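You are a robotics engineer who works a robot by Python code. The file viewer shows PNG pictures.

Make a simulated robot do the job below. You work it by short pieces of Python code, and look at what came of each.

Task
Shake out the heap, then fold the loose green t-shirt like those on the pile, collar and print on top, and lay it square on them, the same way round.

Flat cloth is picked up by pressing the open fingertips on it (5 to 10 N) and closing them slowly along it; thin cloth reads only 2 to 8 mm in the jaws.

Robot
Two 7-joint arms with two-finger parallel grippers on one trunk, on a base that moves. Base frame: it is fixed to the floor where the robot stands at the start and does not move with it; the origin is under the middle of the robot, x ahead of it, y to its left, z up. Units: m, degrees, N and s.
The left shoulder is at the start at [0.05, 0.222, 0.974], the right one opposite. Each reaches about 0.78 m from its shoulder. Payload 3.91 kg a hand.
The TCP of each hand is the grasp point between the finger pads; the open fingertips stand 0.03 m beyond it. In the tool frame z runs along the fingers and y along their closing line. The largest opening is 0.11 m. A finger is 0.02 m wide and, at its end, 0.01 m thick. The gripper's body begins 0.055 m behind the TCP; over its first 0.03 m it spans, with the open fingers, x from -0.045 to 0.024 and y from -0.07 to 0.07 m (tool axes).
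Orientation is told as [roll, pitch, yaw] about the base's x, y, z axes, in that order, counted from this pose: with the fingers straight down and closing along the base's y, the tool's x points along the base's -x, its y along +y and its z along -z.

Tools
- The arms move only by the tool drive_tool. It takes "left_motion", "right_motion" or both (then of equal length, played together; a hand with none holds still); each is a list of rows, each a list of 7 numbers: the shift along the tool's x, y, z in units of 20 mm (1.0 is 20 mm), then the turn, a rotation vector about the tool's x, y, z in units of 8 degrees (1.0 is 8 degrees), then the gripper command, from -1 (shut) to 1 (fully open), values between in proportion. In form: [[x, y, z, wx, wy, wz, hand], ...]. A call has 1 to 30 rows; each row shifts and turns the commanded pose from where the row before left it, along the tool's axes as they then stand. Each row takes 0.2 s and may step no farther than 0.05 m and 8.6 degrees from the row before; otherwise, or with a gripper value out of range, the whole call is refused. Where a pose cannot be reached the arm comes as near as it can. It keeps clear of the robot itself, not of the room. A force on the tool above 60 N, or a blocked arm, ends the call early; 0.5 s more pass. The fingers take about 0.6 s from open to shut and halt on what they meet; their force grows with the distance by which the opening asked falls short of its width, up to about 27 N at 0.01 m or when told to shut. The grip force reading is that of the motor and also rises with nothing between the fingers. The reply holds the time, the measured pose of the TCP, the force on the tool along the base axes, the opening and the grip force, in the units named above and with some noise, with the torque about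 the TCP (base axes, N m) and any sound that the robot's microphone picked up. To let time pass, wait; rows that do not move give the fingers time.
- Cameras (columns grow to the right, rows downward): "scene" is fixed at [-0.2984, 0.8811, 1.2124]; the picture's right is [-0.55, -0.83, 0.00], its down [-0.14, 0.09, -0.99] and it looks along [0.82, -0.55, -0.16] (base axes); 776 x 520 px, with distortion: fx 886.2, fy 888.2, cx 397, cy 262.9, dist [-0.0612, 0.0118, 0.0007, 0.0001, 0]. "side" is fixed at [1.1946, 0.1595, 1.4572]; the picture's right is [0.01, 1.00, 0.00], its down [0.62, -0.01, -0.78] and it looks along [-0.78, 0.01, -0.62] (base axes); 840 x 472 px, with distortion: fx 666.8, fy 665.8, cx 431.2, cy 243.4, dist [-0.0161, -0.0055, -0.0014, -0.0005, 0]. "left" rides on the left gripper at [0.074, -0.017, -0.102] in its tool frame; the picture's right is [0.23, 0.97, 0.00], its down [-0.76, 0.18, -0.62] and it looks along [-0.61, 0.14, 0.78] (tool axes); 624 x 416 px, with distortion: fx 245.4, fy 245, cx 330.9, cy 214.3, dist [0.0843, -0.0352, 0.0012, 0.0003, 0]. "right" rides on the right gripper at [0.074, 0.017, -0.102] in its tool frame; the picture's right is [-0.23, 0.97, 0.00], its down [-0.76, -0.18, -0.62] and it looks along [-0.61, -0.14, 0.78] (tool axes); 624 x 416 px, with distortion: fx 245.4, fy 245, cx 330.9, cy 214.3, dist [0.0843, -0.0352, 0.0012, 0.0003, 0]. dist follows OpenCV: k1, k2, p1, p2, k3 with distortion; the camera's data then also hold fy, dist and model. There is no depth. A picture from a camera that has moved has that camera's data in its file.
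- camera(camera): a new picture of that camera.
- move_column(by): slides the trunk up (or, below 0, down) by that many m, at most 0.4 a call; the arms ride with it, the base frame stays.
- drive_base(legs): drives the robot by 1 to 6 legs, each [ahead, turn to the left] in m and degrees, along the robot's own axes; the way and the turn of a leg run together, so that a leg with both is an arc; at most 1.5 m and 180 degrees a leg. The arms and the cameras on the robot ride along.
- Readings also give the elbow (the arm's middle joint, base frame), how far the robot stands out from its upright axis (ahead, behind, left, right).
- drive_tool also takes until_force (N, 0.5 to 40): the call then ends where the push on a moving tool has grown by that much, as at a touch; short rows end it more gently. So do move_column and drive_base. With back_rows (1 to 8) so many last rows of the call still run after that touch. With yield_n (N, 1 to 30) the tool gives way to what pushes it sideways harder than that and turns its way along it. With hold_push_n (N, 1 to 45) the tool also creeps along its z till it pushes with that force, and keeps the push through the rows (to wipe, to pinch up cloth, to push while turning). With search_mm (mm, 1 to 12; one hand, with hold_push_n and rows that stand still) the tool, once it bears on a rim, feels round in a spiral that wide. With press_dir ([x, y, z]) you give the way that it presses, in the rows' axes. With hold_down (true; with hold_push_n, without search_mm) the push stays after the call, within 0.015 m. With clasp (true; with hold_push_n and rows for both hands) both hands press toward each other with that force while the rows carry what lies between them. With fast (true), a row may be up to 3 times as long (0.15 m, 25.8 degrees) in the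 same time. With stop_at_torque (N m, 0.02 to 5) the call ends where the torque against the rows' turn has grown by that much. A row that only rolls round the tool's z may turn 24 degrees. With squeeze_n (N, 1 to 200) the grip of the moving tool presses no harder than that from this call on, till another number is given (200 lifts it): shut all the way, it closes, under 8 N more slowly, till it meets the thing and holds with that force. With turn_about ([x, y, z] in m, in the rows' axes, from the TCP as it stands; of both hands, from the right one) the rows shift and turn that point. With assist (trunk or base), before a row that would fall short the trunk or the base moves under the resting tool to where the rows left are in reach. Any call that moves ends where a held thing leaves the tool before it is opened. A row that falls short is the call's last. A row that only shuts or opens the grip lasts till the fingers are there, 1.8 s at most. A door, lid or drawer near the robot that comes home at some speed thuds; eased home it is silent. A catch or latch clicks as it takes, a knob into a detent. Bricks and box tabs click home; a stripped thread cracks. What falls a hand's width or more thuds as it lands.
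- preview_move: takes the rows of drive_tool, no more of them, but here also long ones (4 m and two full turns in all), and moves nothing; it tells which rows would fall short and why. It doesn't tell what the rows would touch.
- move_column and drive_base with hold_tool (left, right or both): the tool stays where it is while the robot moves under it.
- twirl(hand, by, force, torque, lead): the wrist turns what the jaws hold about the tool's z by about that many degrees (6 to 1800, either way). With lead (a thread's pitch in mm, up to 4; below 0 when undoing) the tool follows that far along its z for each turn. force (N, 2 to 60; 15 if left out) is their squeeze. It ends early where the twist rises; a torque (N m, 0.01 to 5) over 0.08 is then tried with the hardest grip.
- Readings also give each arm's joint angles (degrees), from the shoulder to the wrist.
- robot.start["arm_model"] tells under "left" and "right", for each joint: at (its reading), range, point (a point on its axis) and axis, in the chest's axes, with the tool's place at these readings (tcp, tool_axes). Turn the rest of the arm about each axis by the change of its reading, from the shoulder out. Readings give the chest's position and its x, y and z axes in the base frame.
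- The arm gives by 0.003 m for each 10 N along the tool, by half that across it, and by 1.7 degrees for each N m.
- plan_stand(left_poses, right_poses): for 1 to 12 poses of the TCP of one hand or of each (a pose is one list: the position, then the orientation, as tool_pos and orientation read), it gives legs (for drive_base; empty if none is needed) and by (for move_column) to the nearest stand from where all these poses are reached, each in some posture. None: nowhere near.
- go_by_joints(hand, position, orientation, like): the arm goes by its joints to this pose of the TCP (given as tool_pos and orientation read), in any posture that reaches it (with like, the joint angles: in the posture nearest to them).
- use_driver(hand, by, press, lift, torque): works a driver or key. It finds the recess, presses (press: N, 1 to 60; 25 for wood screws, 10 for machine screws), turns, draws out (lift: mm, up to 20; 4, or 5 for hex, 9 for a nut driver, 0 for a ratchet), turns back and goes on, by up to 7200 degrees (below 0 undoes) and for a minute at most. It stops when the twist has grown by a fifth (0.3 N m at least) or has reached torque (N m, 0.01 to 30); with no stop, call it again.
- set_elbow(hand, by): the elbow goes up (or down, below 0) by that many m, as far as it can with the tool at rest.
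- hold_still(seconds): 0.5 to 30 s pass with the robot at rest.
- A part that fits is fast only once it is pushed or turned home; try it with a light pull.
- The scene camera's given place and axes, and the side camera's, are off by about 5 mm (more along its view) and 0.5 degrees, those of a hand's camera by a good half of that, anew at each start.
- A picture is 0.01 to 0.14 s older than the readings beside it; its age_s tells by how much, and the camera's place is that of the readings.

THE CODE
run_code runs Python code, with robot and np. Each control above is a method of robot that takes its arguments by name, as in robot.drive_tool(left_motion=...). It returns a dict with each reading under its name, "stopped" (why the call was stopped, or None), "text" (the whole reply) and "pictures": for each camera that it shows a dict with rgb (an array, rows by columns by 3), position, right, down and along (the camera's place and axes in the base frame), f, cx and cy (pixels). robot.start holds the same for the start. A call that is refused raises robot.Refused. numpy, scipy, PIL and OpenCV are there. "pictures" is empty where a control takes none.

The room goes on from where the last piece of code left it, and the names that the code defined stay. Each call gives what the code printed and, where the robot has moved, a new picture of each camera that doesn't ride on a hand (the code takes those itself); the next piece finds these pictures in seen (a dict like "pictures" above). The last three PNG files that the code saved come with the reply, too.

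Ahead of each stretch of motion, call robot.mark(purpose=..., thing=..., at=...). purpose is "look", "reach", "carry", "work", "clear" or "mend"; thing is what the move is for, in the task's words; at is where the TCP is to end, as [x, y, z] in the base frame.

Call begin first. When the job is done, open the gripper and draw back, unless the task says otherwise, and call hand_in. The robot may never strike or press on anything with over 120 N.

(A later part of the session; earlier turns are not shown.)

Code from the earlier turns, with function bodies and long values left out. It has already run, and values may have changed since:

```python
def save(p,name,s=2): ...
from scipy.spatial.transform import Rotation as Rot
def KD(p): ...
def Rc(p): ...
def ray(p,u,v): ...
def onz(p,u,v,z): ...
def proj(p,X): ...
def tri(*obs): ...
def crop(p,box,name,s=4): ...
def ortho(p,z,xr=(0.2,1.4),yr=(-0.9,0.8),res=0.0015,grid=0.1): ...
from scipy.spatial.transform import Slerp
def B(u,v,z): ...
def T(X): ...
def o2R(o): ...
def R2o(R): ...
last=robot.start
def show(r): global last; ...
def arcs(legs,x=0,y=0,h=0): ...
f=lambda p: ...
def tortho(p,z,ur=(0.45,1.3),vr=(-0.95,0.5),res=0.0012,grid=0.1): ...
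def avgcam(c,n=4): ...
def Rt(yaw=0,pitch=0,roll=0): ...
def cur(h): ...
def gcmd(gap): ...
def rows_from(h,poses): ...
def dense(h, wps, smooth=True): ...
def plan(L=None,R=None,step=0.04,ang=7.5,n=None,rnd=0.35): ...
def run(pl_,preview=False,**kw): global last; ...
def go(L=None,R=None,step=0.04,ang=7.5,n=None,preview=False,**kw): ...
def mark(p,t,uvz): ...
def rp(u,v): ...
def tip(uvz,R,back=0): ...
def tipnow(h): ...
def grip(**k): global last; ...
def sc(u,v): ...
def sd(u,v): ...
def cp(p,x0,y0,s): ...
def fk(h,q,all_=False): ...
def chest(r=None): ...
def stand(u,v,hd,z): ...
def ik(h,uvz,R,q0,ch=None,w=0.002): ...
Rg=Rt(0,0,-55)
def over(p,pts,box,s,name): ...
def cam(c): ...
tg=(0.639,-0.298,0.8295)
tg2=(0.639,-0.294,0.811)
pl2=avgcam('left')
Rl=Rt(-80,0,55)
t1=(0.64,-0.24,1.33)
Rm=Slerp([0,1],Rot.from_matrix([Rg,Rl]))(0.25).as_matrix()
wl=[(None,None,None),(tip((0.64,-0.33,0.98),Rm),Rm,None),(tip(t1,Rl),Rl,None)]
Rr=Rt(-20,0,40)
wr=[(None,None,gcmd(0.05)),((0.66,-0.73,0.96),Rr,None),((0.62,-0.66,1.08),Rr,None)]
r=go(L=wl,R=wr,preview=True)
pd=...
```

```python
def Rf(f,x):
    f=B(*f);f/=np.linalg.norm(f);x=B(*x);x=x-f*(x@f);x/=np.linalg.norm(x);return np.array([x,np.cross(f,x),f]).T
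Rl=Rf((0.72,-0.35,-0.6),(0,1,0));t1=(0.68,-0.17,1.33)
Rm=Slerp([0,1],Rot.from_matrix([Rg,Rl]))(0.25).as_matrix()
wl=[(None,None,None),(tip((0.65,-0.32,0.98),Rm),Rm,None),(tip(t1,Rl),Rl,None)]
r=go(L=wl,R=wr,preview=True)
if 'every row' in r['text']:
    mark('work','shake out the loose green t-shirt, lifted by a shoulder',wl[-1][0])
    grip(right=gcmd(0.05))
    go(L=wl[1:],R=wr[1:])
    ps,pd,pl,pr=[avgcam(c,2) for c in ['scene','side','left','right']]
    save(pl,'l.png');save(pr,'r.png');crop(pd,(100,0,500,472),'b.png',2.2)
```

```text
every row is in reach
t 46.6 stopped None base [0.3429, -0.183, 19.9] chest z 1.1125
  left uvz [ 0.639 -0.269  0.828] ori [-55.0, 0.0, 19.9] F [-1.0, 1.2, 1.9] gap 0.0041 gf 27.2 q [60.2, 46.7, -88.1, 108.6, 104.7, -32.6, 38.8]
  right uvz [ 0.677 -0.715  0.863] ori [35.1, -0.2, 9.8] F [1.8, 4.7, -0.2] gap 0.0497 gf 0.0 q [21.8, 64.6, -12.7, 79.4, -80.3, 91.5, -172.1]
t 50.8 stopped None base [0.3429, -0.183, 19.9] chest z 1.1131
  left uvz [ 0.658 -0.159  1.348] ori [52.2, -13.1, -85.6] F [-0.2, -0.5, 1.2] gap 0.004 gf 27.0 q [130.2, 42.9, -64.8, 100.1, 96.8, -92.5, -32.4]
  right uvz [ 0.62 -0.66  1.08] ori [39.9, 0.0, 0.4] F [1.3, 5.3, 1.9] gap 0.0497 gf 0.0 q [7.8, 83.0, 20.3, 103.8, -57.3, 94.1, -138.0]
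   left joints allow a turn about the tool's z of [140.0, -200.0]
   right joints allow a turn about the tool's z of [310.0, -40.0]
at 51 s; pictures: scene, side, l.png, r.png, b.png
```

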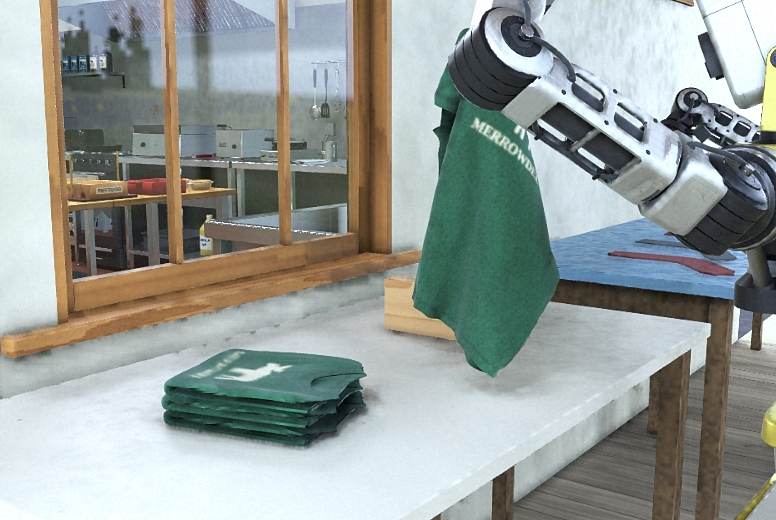

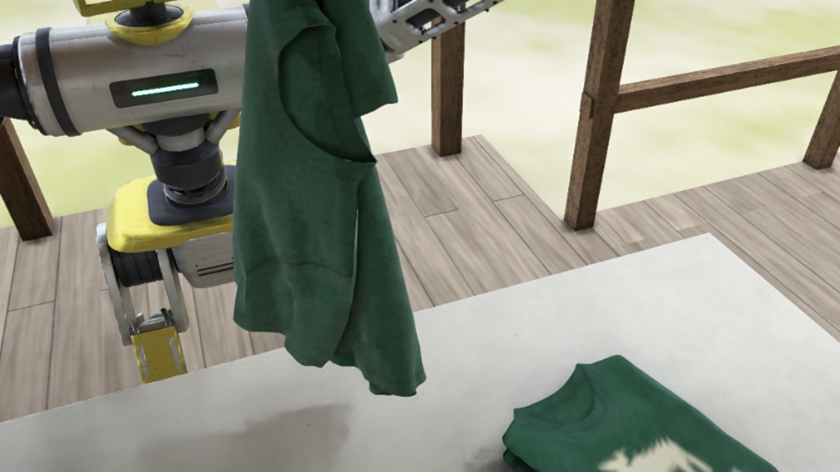

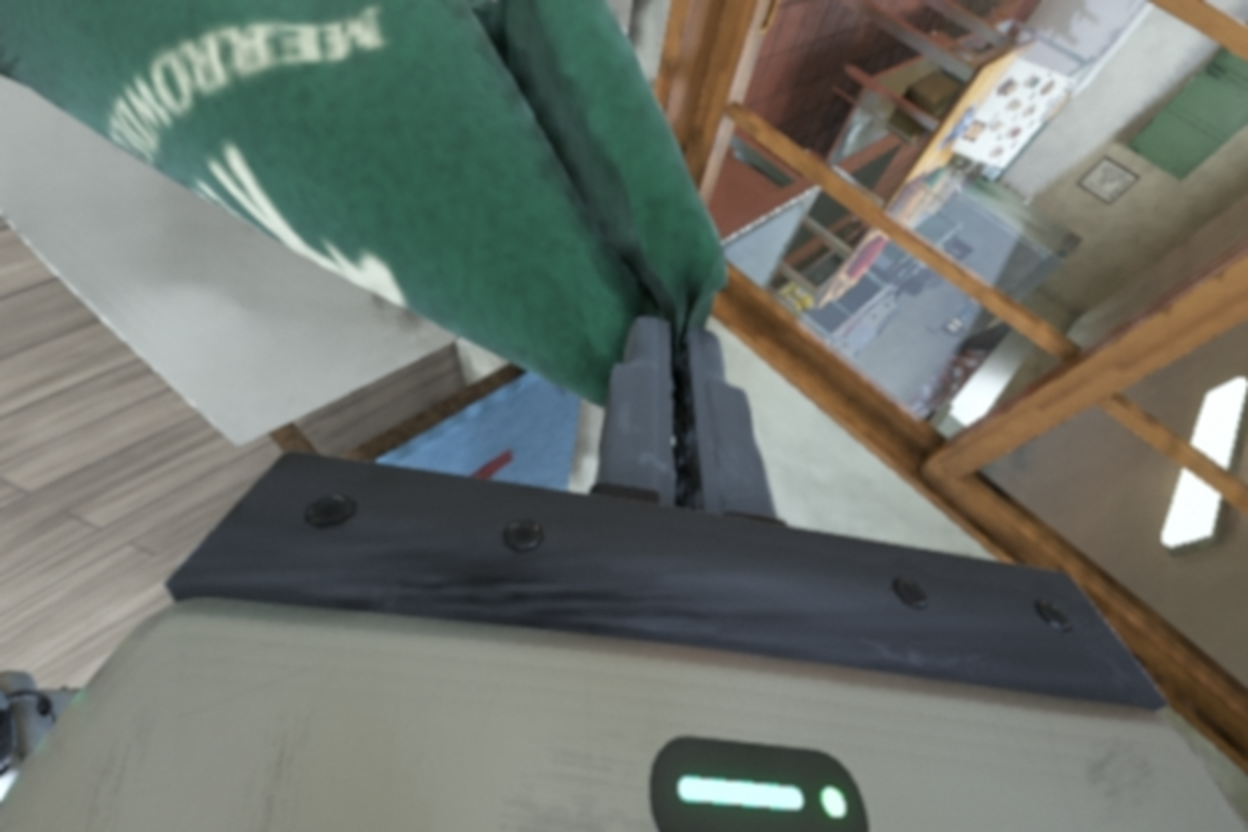

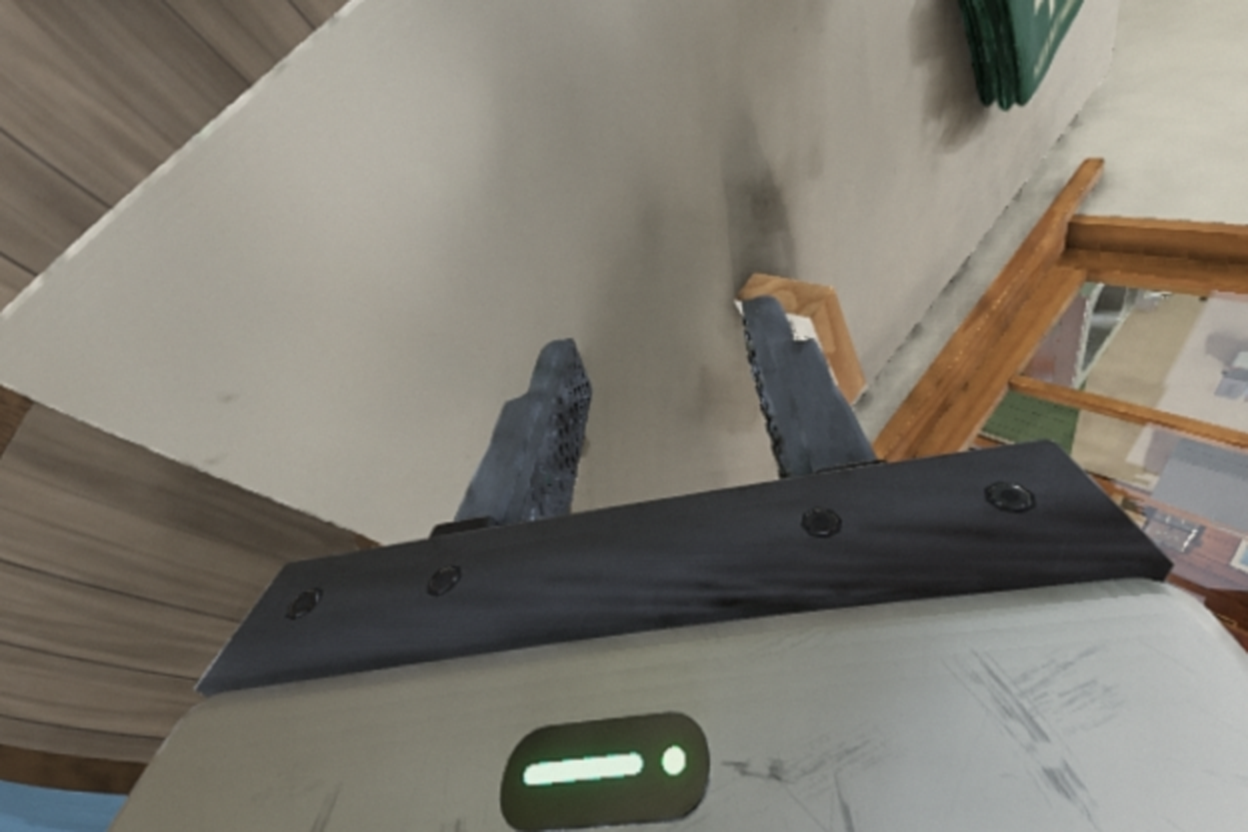

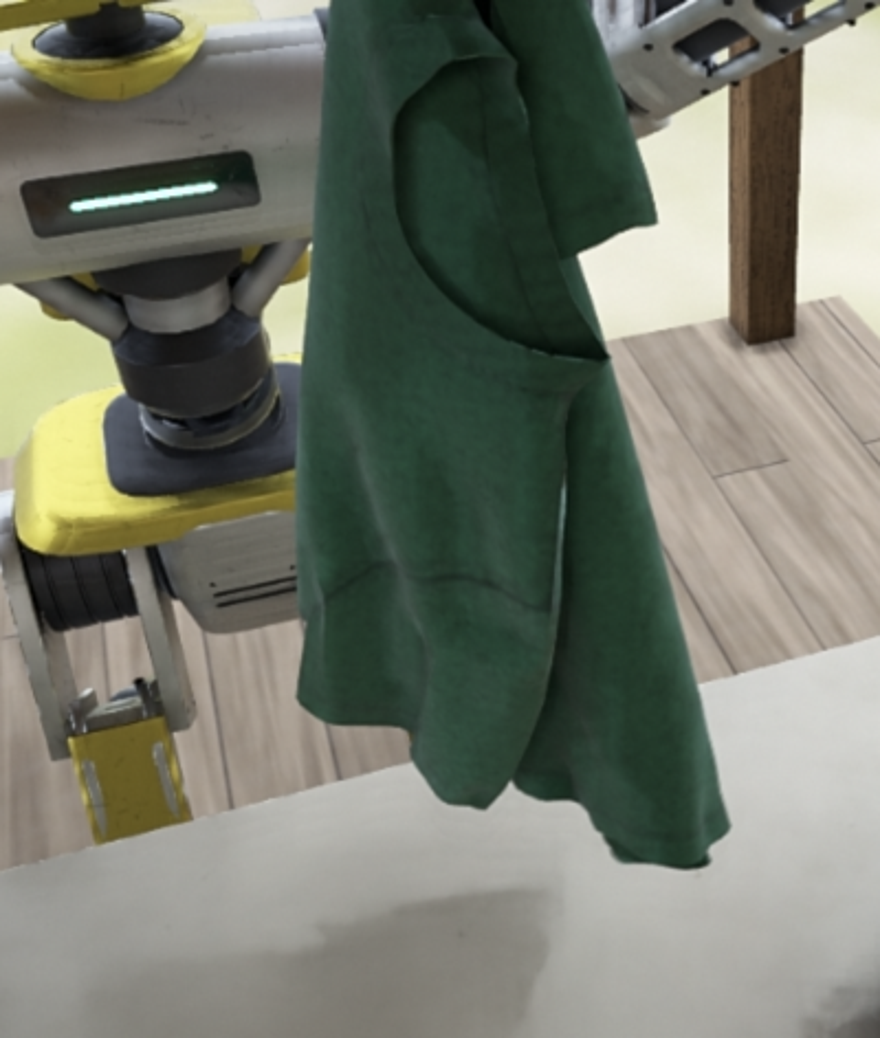

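```python
crop(ps,(390,0,590,400),'a.png',2.7)
b=cp(pd,100,0,2.2)
for nm,o in [('neck',[b(610,357),(ps,432.5,130)]),('cuff held',[b(657,222),(ps,434.5,103)]),('hem corner',[b(708,866),(ps,413,305)]),('low',[b(515,785),(ps,493,377)])]:
    X,e=tri(*o);print(nm,T(X),e)
for z in (1.02,1.05,1.08,1.11): print(z,T(onz(*b(553,610),z)),T(onz(*b(390,565),z)),T(onz(*b(487,806),z-0.1)))
```

```text
neck [ 0.743 -0.139  1.189] [0.0016, 0.0016]
cuff held [ 0.723 -0.114  1.227] [0.0016, 0.0016]
hem corner [ 0.764 -0.116  0.931] [0.0027, 0.0027]
low [ 0.63  -0.162  0.845] [0.0202, 0.0202]
1.02 [ 0.671 -0.154  1.02 ] [ 0.611 -0.217  1.02 ] [ 0.685 -0.199  0.92 ]
1.05 [ 0.705 -0.161  1.05 ] [ 0.65 -0.22  1.05] [ 0.713 -0.202  0.95 ]
1.08 [ 0.74  -0.168  1.08 ] [ 0.689 -0.223  1.08 ] [ 0.74  -0.206  0.98 ]
1.11 [ 0.775 -0.176  1.11 ] [ 0.728 -0.226  1.11 ] [ 0.768 -0.209  1.01 ]
at 51 s; pictures: a.png
```

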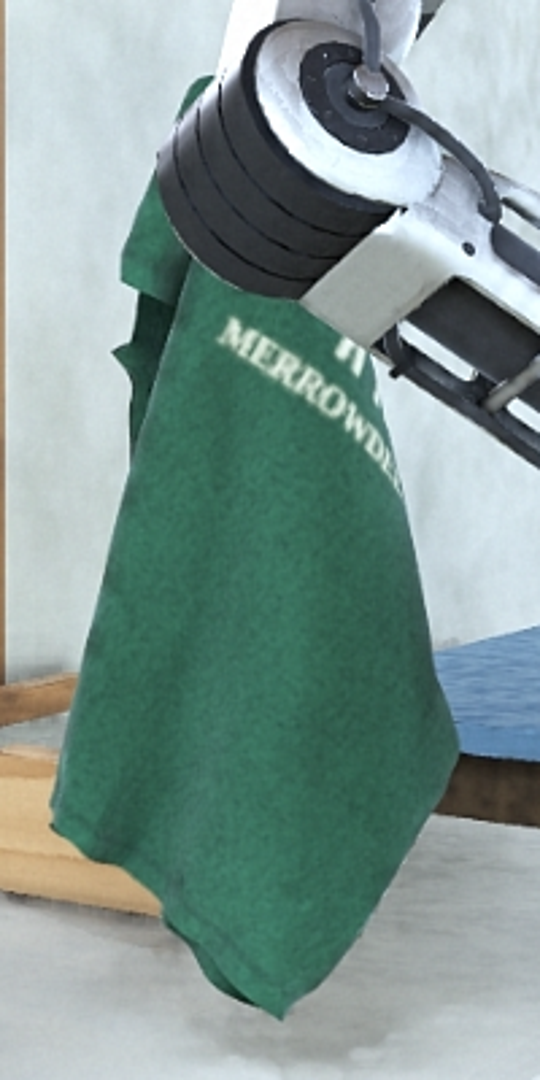

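```python
Rl2=Rf((0.05,-0.8,-0.6),(0.95,-0.3,0));t2=(0.65,-0.17,1.34)
print(ik('left',tip(t2,Rl2),Rl2,np.array(last['left_joint angles'])))
go(L=[(tip(t2,Rl2),Rl2,None)],preview=True)
Rp=Rf((-0.3,0.95,-0.1),(0,0,-1));Rh=Rf((0.7,0.2,-0.65),(0,-1,0));Rv=Rf((0,0,-1),(0,-1,0))
for q0 in (last['right_joint angles'],[60,60,-70,100,100,-70,0],[60,60,-70,100,-80,70,150]):
    q=np.array(q0,float)
    for X,R in [(tip((0.70,-0.38,1.10),Rp),Rp),(tip((0.66,-0.25,1.10),Rp),Rp),(tip((0.66,-0.45,1.3),Rh),Rh),(tip((0.6,-0.45,0.82),Rv),Rv)]:
        q,e,a_,el=ik('right',X,R,q);print(q.round(0),round(e,3),round(a_,1),el)
    print()
go(R=[(tip((0.70,-0.38,1.10),Rp),Rp,None)],preview=True);
```

```text
(array([ 111.511,   36.665,  -42.754,   74.111,  125.918, -102.857, -119.836]), np.float64(5.337500604567937e-07), np.float64(0.00033463340120905944), array([0.537, 0.096, 1.217]))
every row is in reach
[  51.   -2.   17.  113.  -73.  115. -172.] 0.133 20.9 [ 0.55  -0.511  0.939]
[  49.  -15.    4.  120.  -90.  115. -172.] 0.121 20.1 [ 0.539 -0.439  0.939]
[ 122.   34.  -50.  122.  -87.  115. -172.] 0.093 15.0 [ 0.517 -0.671  1.257]
[ 123.   23. -147.  130.  -96.   40. -172.] 0.022 5.2 [ 0.549 -0.621  1.252]

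[ 58.  36. -33.  83. 137. -87. -61.] 0.0 0.0 [ 0.524 -0.681  0.994]
[ 57.  26. -41.  96. 127. -68. -52.] 0.0 0.0 [ 0.546 -0.633  0.979]
[ 119.   40.  -49.  106.   90. -110.  -29.] 0.0 0.0 [ 0.507 -0.696  1.239]
[ 70.  48. -83. 125.  74. -91. -15.] 0.0 0.0 [ 0.508 -0.724  1.042]

[ 61.  40. -41.  83. -37.  84. 116.] 0.0 0.0 [ 0.522 -0.695  1.011]
[ 62.  29. -48.  96. -47.  64. 124.] 0.0 0.0 [ 0.548 -0.649  0.998]
[123.  43. -55. 106. -87. 106. 151.] 0.0 0.0 [ 0.492 -0.705  1.249]
[  75.   48.  -89.  125. -104.   87.  166.] 0.0 0.0 [ 0.512 -0.724  1.06 ]

right hand would fall short: row 10, 11, 12, 13, 14, 15, 16 (row 10: joint 6, 7 at its end (1 is at the shoulder); short by 0.017 m and 7.0 degrees; another posture of the arm reaches the last pose; with assist the robot looks for a place from which the rows are in reach)
at 55 s; pictures: scene, side
```

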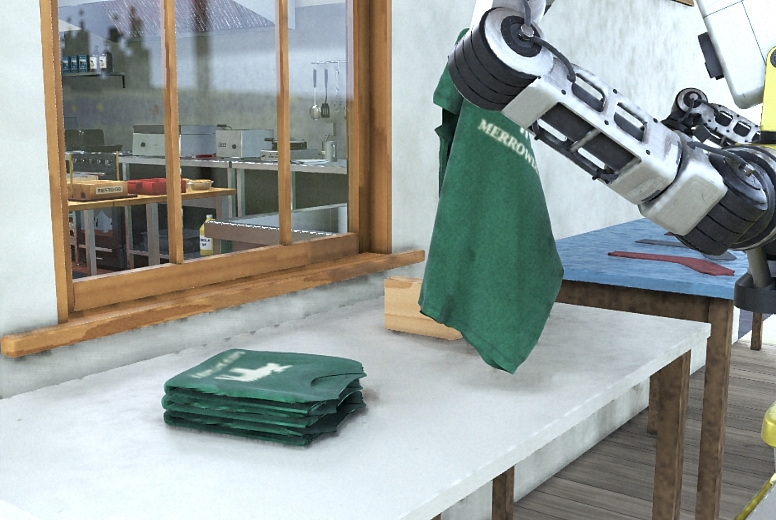

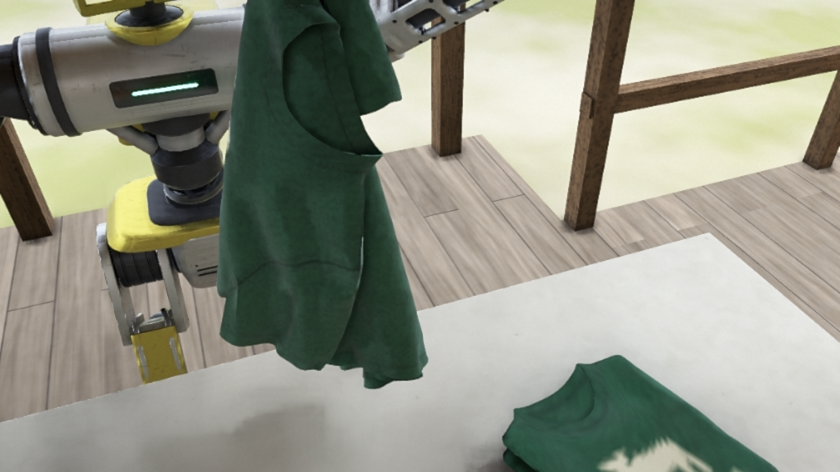

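```python
def jpath(h,q):
    q0=np.array(last[h+'_joint angles']);c_,C_=chest()
    return np.array([T(C_@(lambda p,Q:p+0.03*Q[:,2])(*fk(h,q0+(q-q0)*s))+c_) for s in np.linspace(0,1,9)])
pre=tip((0.69,-0.40,1.11),Rp)
q,e,a_,el=ik('right',pre,Rp,np.array([62,40,-42,83,137,-85,-60.]));print(q,el);pth=jpath('right',q);print(pth)
mark('work','turn the hanging green t-shirt',tip(t2,Rl2))
go(L=[(tip(t2,Rl2),Rl2,None)],ang=6)
if pth[:,2].min()>0.97 and pth[:,1].max()<-0.36:
    mark('reach','second shoulder of the loose green t-shirt',pre)
    show(robot.go_by_joints(hand='right',position=B(*pre).tolist(),orientation=R2o(Rp).tolist(),like=q.tolist()))
ps,pd,pr=[cam(c) for c in ['scene','side','right']]
save(pr,'r.png');crop(pd,(100,0,500,472),'b.png',2.2)
```

```text
[ 59.483  41.846 -36.903  85.132 143.371 -85.615 -62.437] [ 0.512 -0.705  1.01 ]
[[ 0.626 -0.642  1.057]
 [ 0.663 -0.581  1.156]
 [ 0.704 -0.606  1.26 ]
 [ 0.765 -0.679  1.299]
 [ 0.841 -0.724  1.252]
 [ 0.897 -0.684  1.161]
 [ 0.89  -0.571  1.089]
 [ 0.809 -0.453  1.074]
 [ 0.69  -0.4    1.11 ]]
t 57.9 stopped None base [0.3429, -0.183, 19.9] chest z 1.1124
  left uvz [ 0.649 -0.146  1.358] ori [52.5, 10.0, -164.3] F [-1.1, 1.0, -0.4] gap 0.004 gf 27.2 q [113.0, 37.4, -45.7, 73.4, 127.8, -101.9, -120.8]
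  right uvz [ 0.62 -0.66  1.08] ori [40.0, 0.0, 0.4] F [1.3, 5.7, 0.9] gap 0.0497 gf 0.1 q [7.8, 83.2, 20.3, 103.7, -57.2, 94.0, -138.0]
   left joints allow a turn about the tool's z of [50.0, -310.0]
t 62.6 stopped None base [0.3429, -0.183, 19.9] chest z 1.113
  left uvz [ 0.649 -0.146  1.358] ori [52.5, 10.0, -164.1] F [-0.7, -0.2, 0.5] gap 0.004 gf 26.5 q [113.3, 37.9, -46.6, 73.8, 128.4, -101.4, -120.8]
  right uvz [ 0.7   -0.429  1.113] ori [0.1, -84.4, 127.4] F [-0.4, 6.2, -0.1] gap 0.0497 gf 0.1 q [110.4, 50.5, -117.1, 85.0, 10.4, 76.9, 81.4]
at 63 s; pictures: scene, side, r.png, b.png
```

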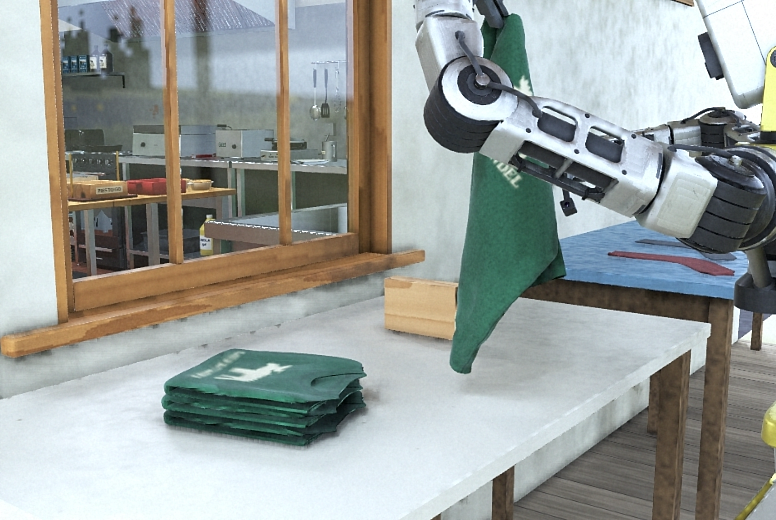

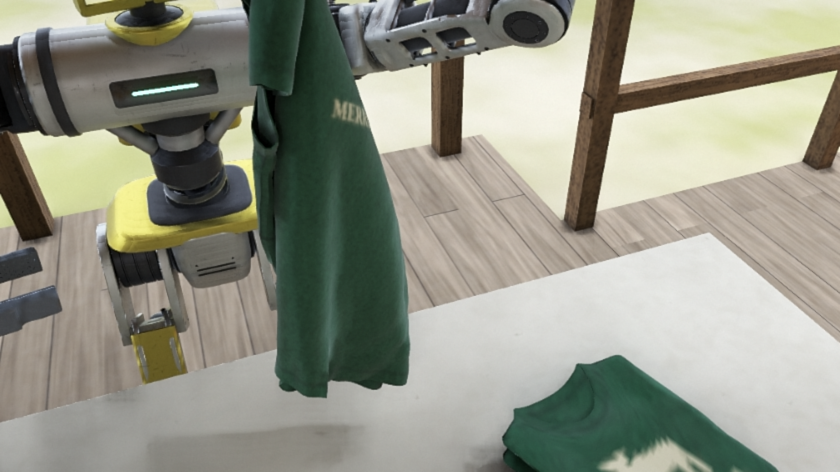

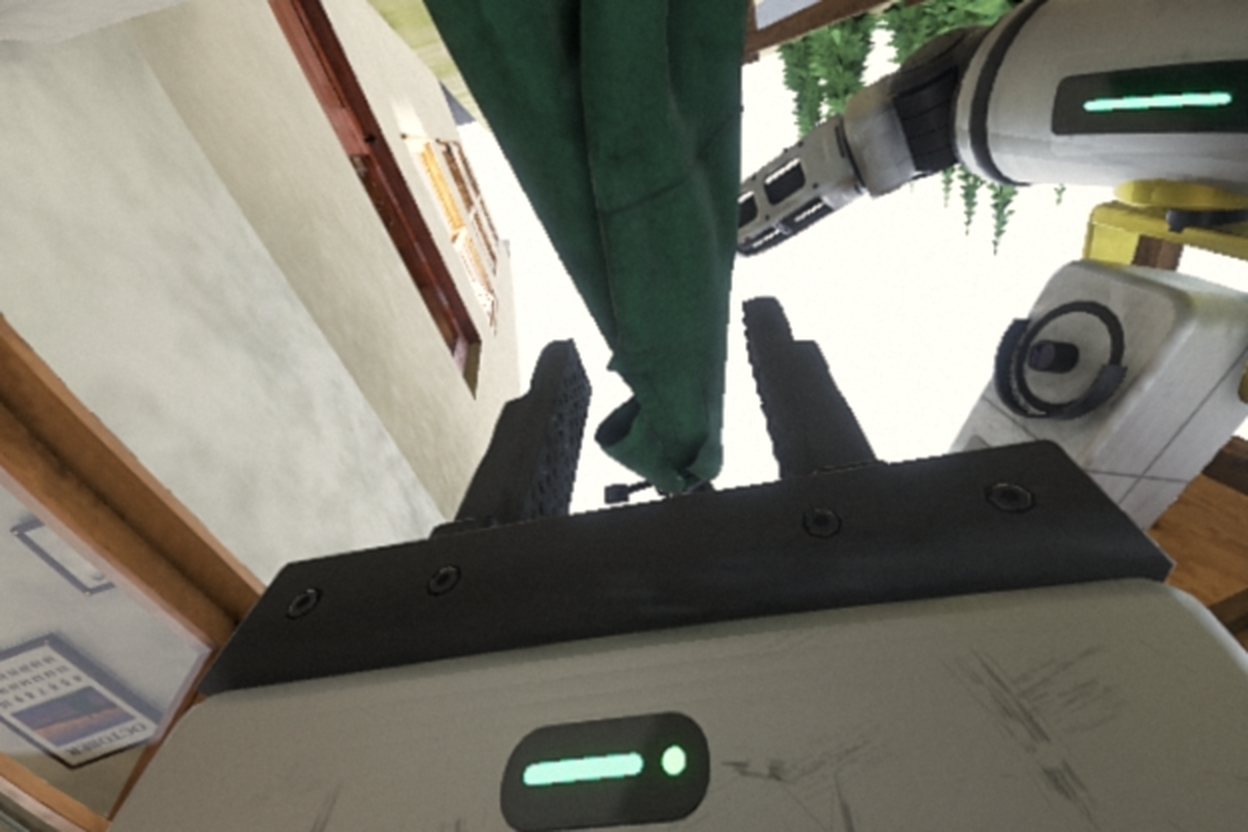

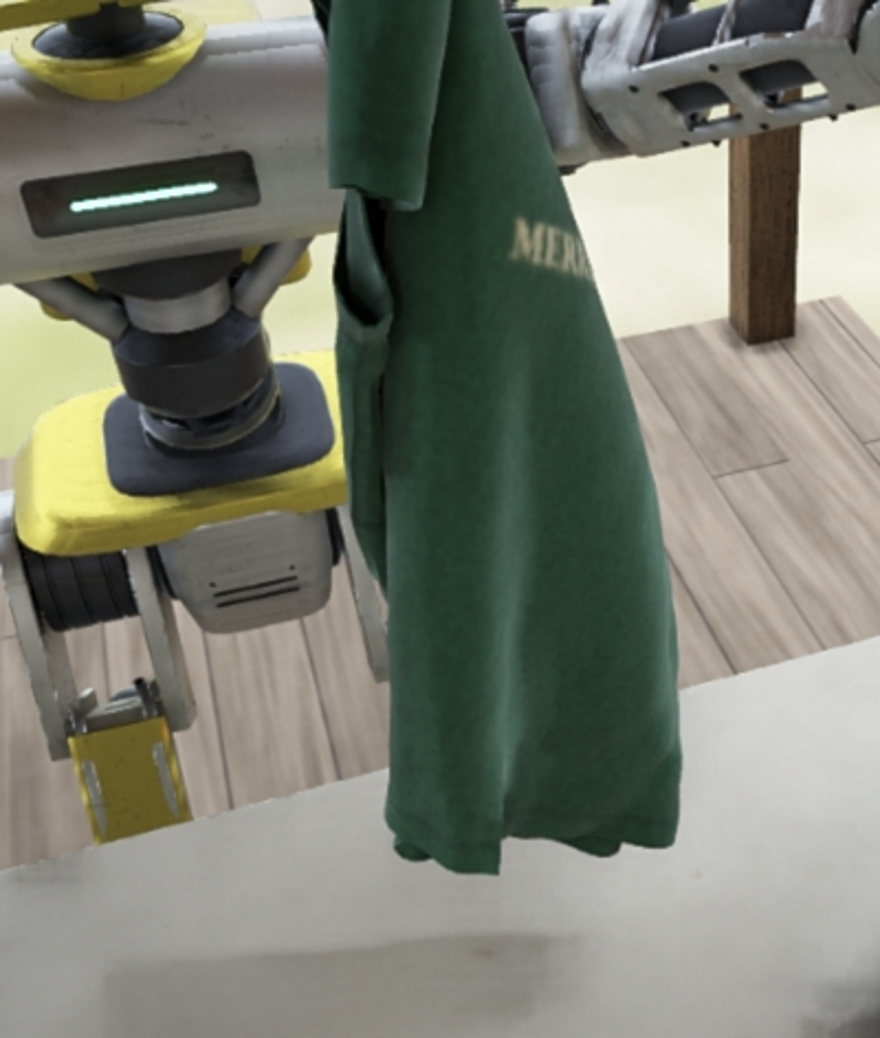

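```python
import time
time.sleep(2.5)
ps,pd,pr,pl=[cam(c) for c in ['scene','side','right','left']]
crop(pr,(180,0,440,260),'r.png',4);crop(pd,(100,0,500,472),'b.png',2.2);save(pl,'l.png')
```

```text
at 63 s; pictures: r.png, b.png, l.png
```

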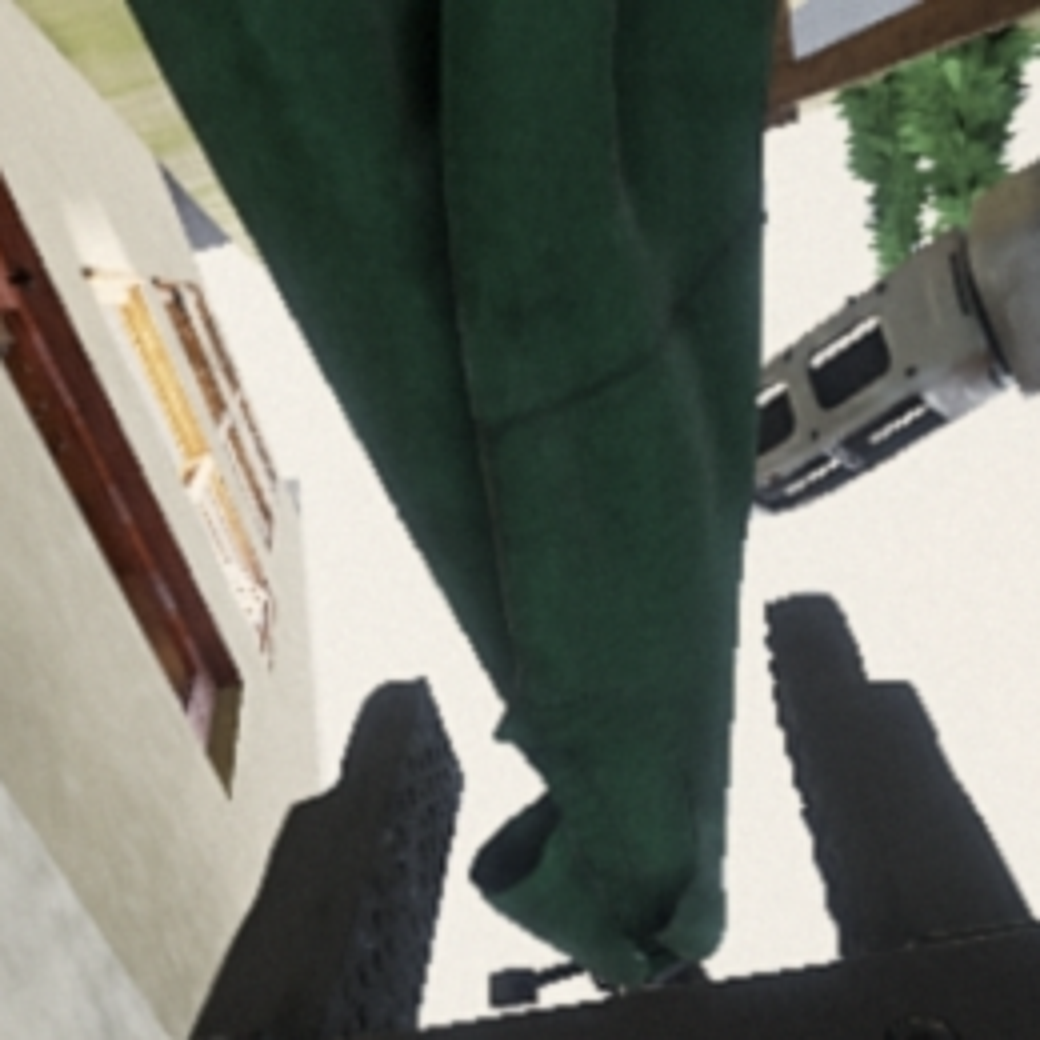

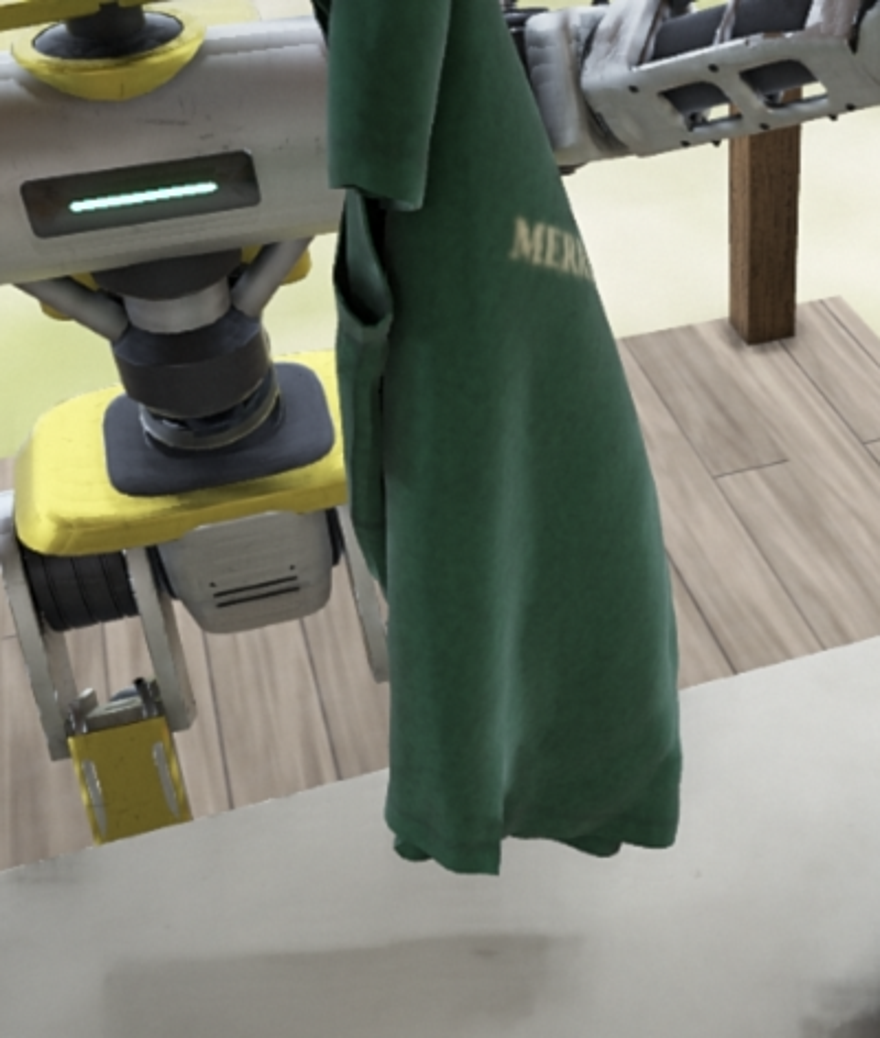

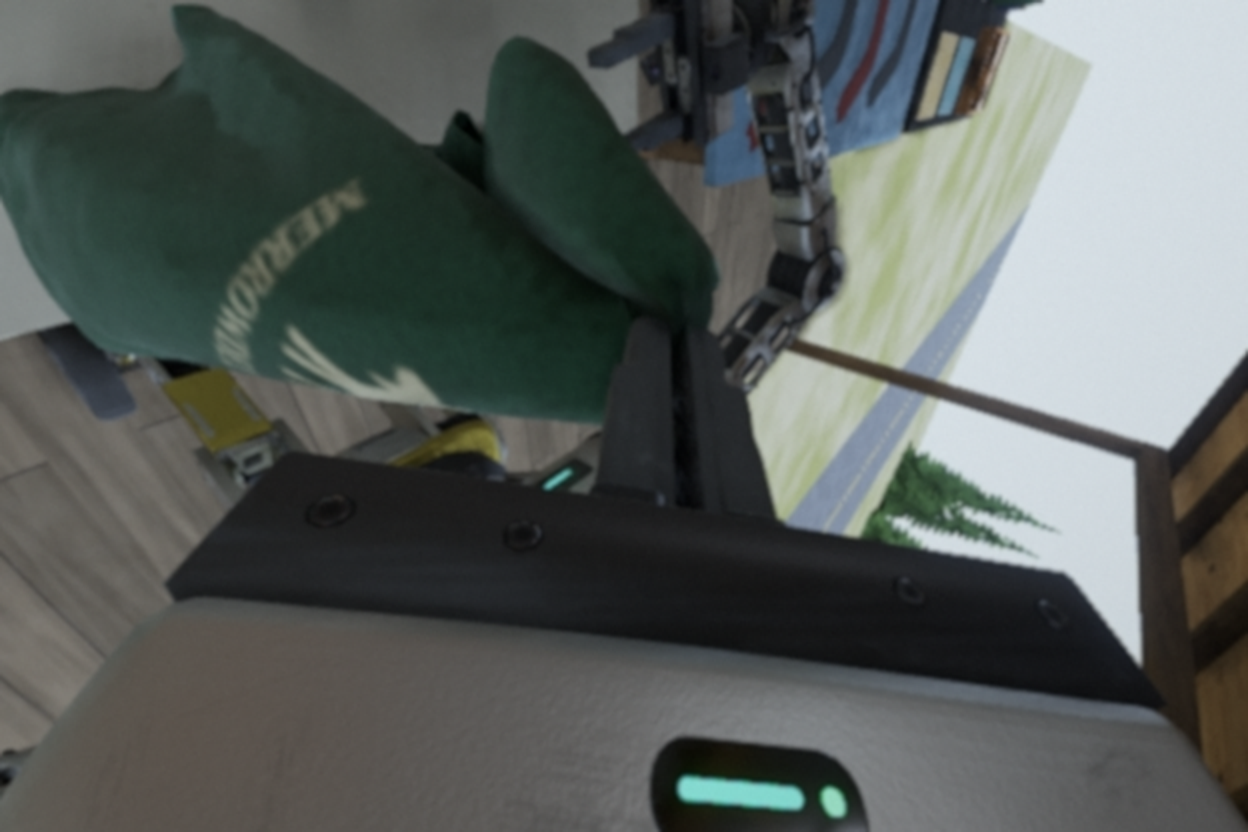

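```python
b=cp(pd,100,0,2.2);c=cp(pr,180,0,4)
crop(pd,(230,120,330,320),'b.png',6)
print('neck',*[f(x) for f,x in zip((T,list),tri(b(380,325),c(497,735)))])
def along(o1,p2,zs):
    o,d=ray(*o1)
    for t in zs:
        X=o+d*t;print(T(X),proj(p2,X)[0])
print('seam ray');along(c(483,432),pd,np.arange(0.24,0.37,0.02))
print('bend ray');along(c(665,335),pd,np.arange(0.24,0.37,0.02))
print('body silhouette');along(c(355,430),pd,np.arange(0.26,0.45,0.03))
```

```text
neck [ 0.695 -0.211  1.191] [0.0018, 0.0018]
seam ray
[ 0.683 -0.302  1.081] [186.076 271.745]
[ 0.681 -0.282  1.084] [208.054 262.534]
[ 0.678 -0.263  1.087] [229.635 253.49 ]
[ 0.676 -0.243  1.09 ] [250.825 244.612]
[ 0.673 -0.223  1.092] [271.633 235.894]
[ 0.67  -0.204  1.095] [292.065 227.335]
[ 0.668 -0.184  1.098] [312.13  218.931]
bend ray
[ 0.642 -0.311  1.073] [174.821 253.848]
[ 0.635 -0.292  1.075] [194.732 243.944]
[ 0.629 -0.273  1.077] [214.128 234.299]
[ 0.623 -0.254  1.079] [233.027 224.903]
[ 0.617 -0.235  1.081] [251.446 215.749]
[ 0.611 -0.216  1.083] [269.401 206.828]
[ 0.605 -0.197  1.085] [286.907 198.131]
body silhouette
[ 0.709 -0.279  1.077] [217.328 288.001]
[ 0.709 -0.249  1.08 ] [251.451 276.72 ]
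[ 0.708 -0.22   1.083] [284.827 265.684]
[ 0.707 -0.19   1.086] [317.469 254.888]
[ 0.707 -0.16   1.089] [349.392 244.328]
[ 0.706 -0.13   1.093] [380.611 233.998]
[ 0.705 -0.1    1.096] [411.142 223.894]
at 63 s; pictures: b.png
```

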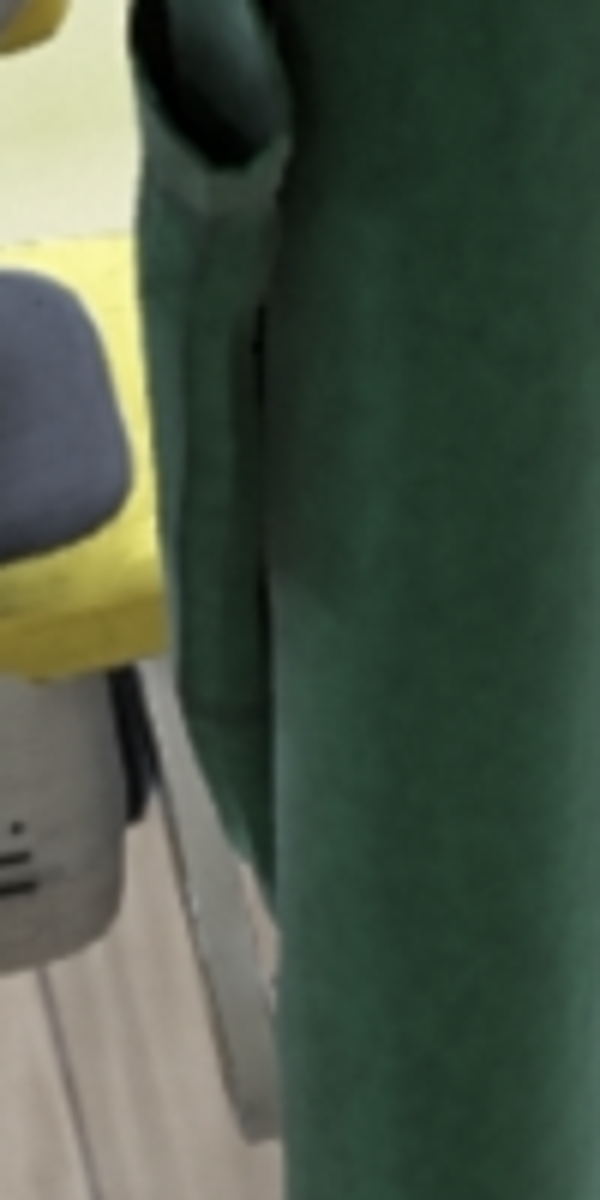

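```python
Rp=Rf((-0.74,0.67,-0.05),(0,0,-1));tg=(0.657,-0.226,1.090)
w=[(tip(tg,Rp,0.055),Rp,gcmd(0.04))]
r=go(R=w+[(tip(tg,Rp),Rp,None)],preview=True)
if 'every row' in r['text']:
    mark('reach','second shoulder of the loose green t-shirt',tip(tg,Rp))
    go(R=w)
    pr2=avgcam('right',2);pd=avgcam('side',2)
    over(pr2,[tg,(0.6745,-0.233,1.091)],(180,0,440,260),4,'r.png');over(pd,[tg,(0.6745,-0.233,1.091)],(160,140,360,340),5,'b.png')
```

```text
every row is in reach
t 64.3 stopped None base [0.3429, -0.183, 19.9] chest z 1.1126
  left uvz [ 0.649 -0.146  1.358] ori [52.5, 10.0, -164.1] F [-0.4, -0.2, -0.7] gap 0.004 gf 27.1 q [113.4, 37.9, -46.6, 73.7, 128.4, -101.4, -120.8]
  right uvz [ 0.719 -0.283  1.094] ori [2.4, -87.0, 155.8] F [-0.7, 2.7, 1.7] gap 0.0398 gf 0.1 q [96.1, 8.0, -110.3, 41.3, 13.2, 107.0, 80.9]
   right joints allow a turn about the tool's z of [100.0, -270.0]
at 64 s; pictures: scene, side, r.png, b.png
```

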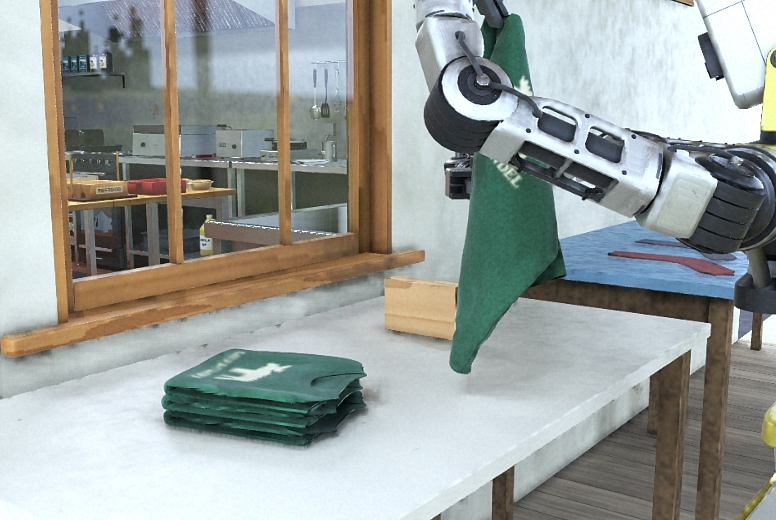

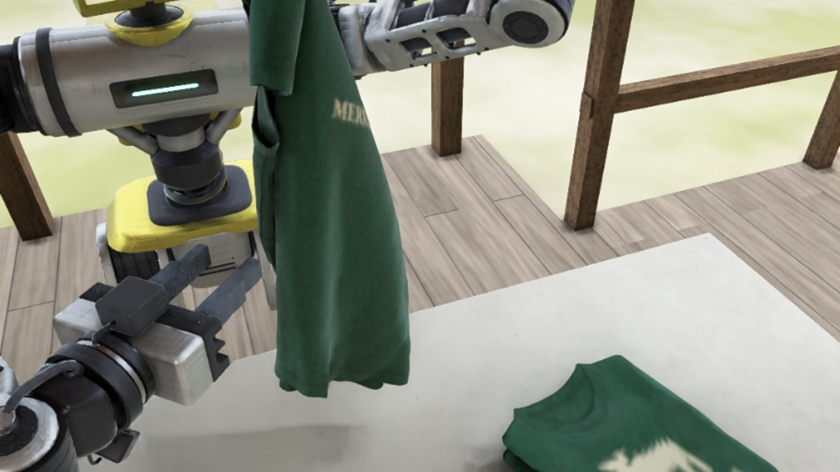

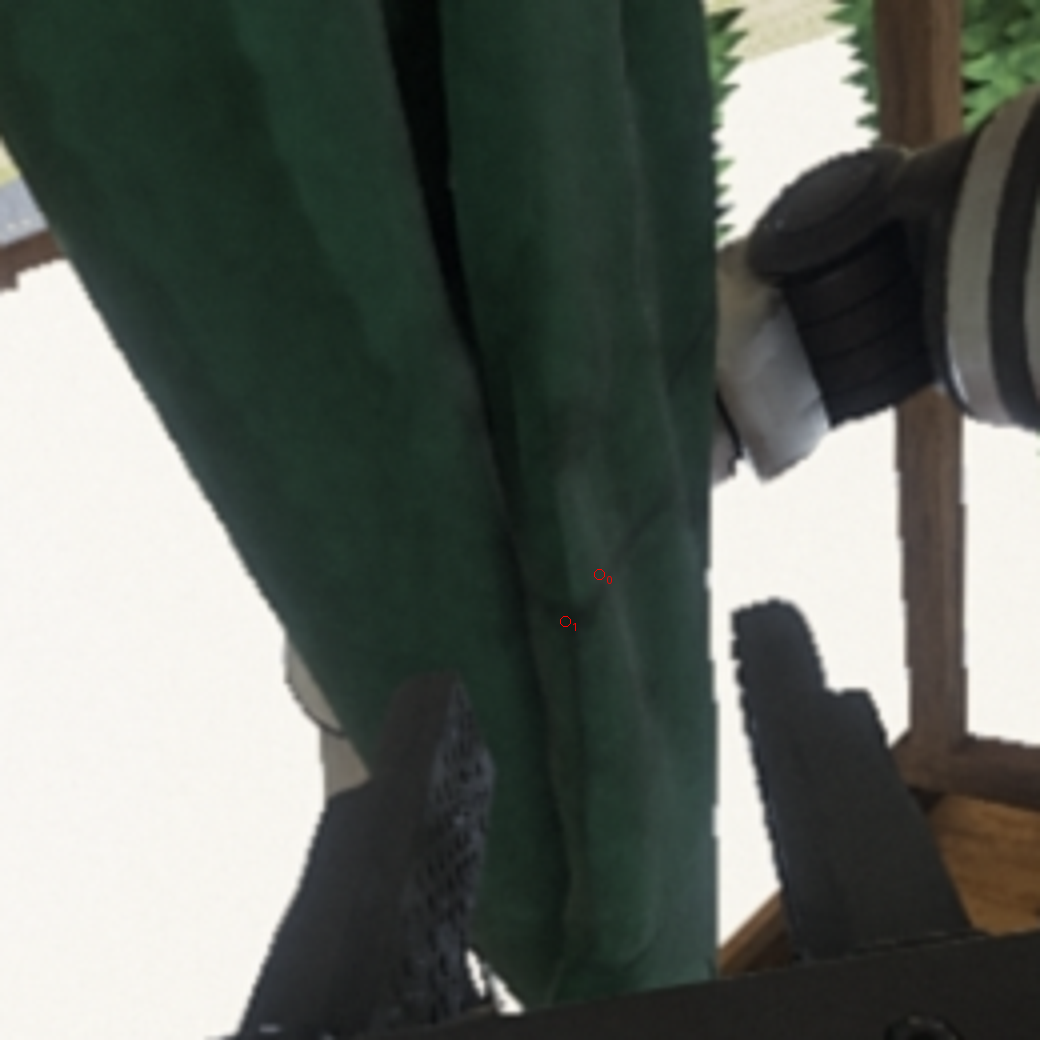

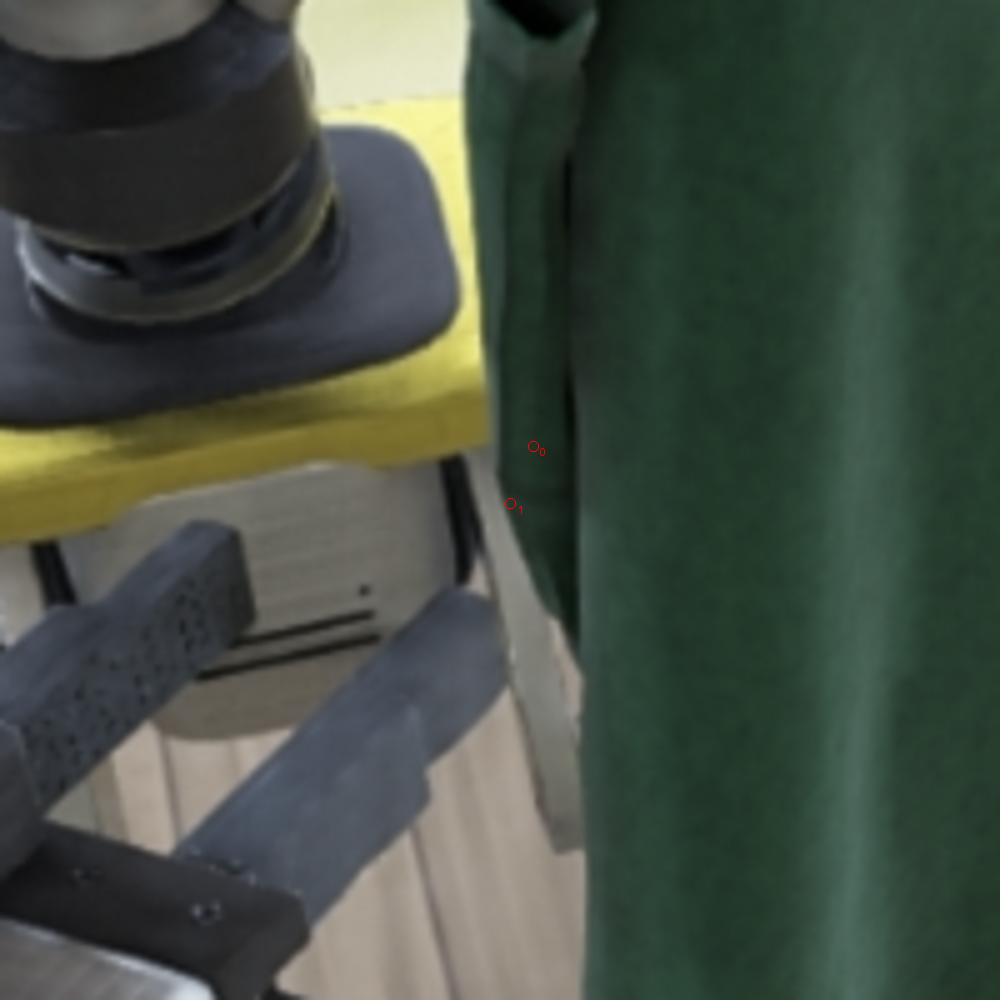

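```python
tg=(0.655,-0.227,1.089)
go(R=[(tip(tg,Rp),Rp,gcmd(0.034))],n=5)
pr2=avgcam('right',2);pd=avgcam('side',2)
over(pr2,[],(180,0,440,260),4,'r.png');over(pd,[],(160,140,360,340),5,'b.png')
```

```text
t 66.4 stopped None base [0.3429, -0.183, 19.9] chest z 1.1129
  left uvz [ 0.649 -0.146  1.358] ori [52.5, 10.0, -164.1] F [-0.3, -0.2, -0.7] gap 0.004 gf 26.7 q [113.3, 37.9, -46.6, 73.8, 128.4, -101.4, -120.8]
  right uvz [ 0.677 -0.247  1.09 ] ori [2.7, -87.0, 155.3] F [-1.0, 2.1, -0.4] gap 0.0337 gf 0.1 q [99.0, 11.4, -111.1, 59.1, 14.0, 93.4, 78.3]
   right joints allow a turn about the tool's z of [110.0, -280.0]
at 66 s; pictures: scene, side, r.png, b.png
```

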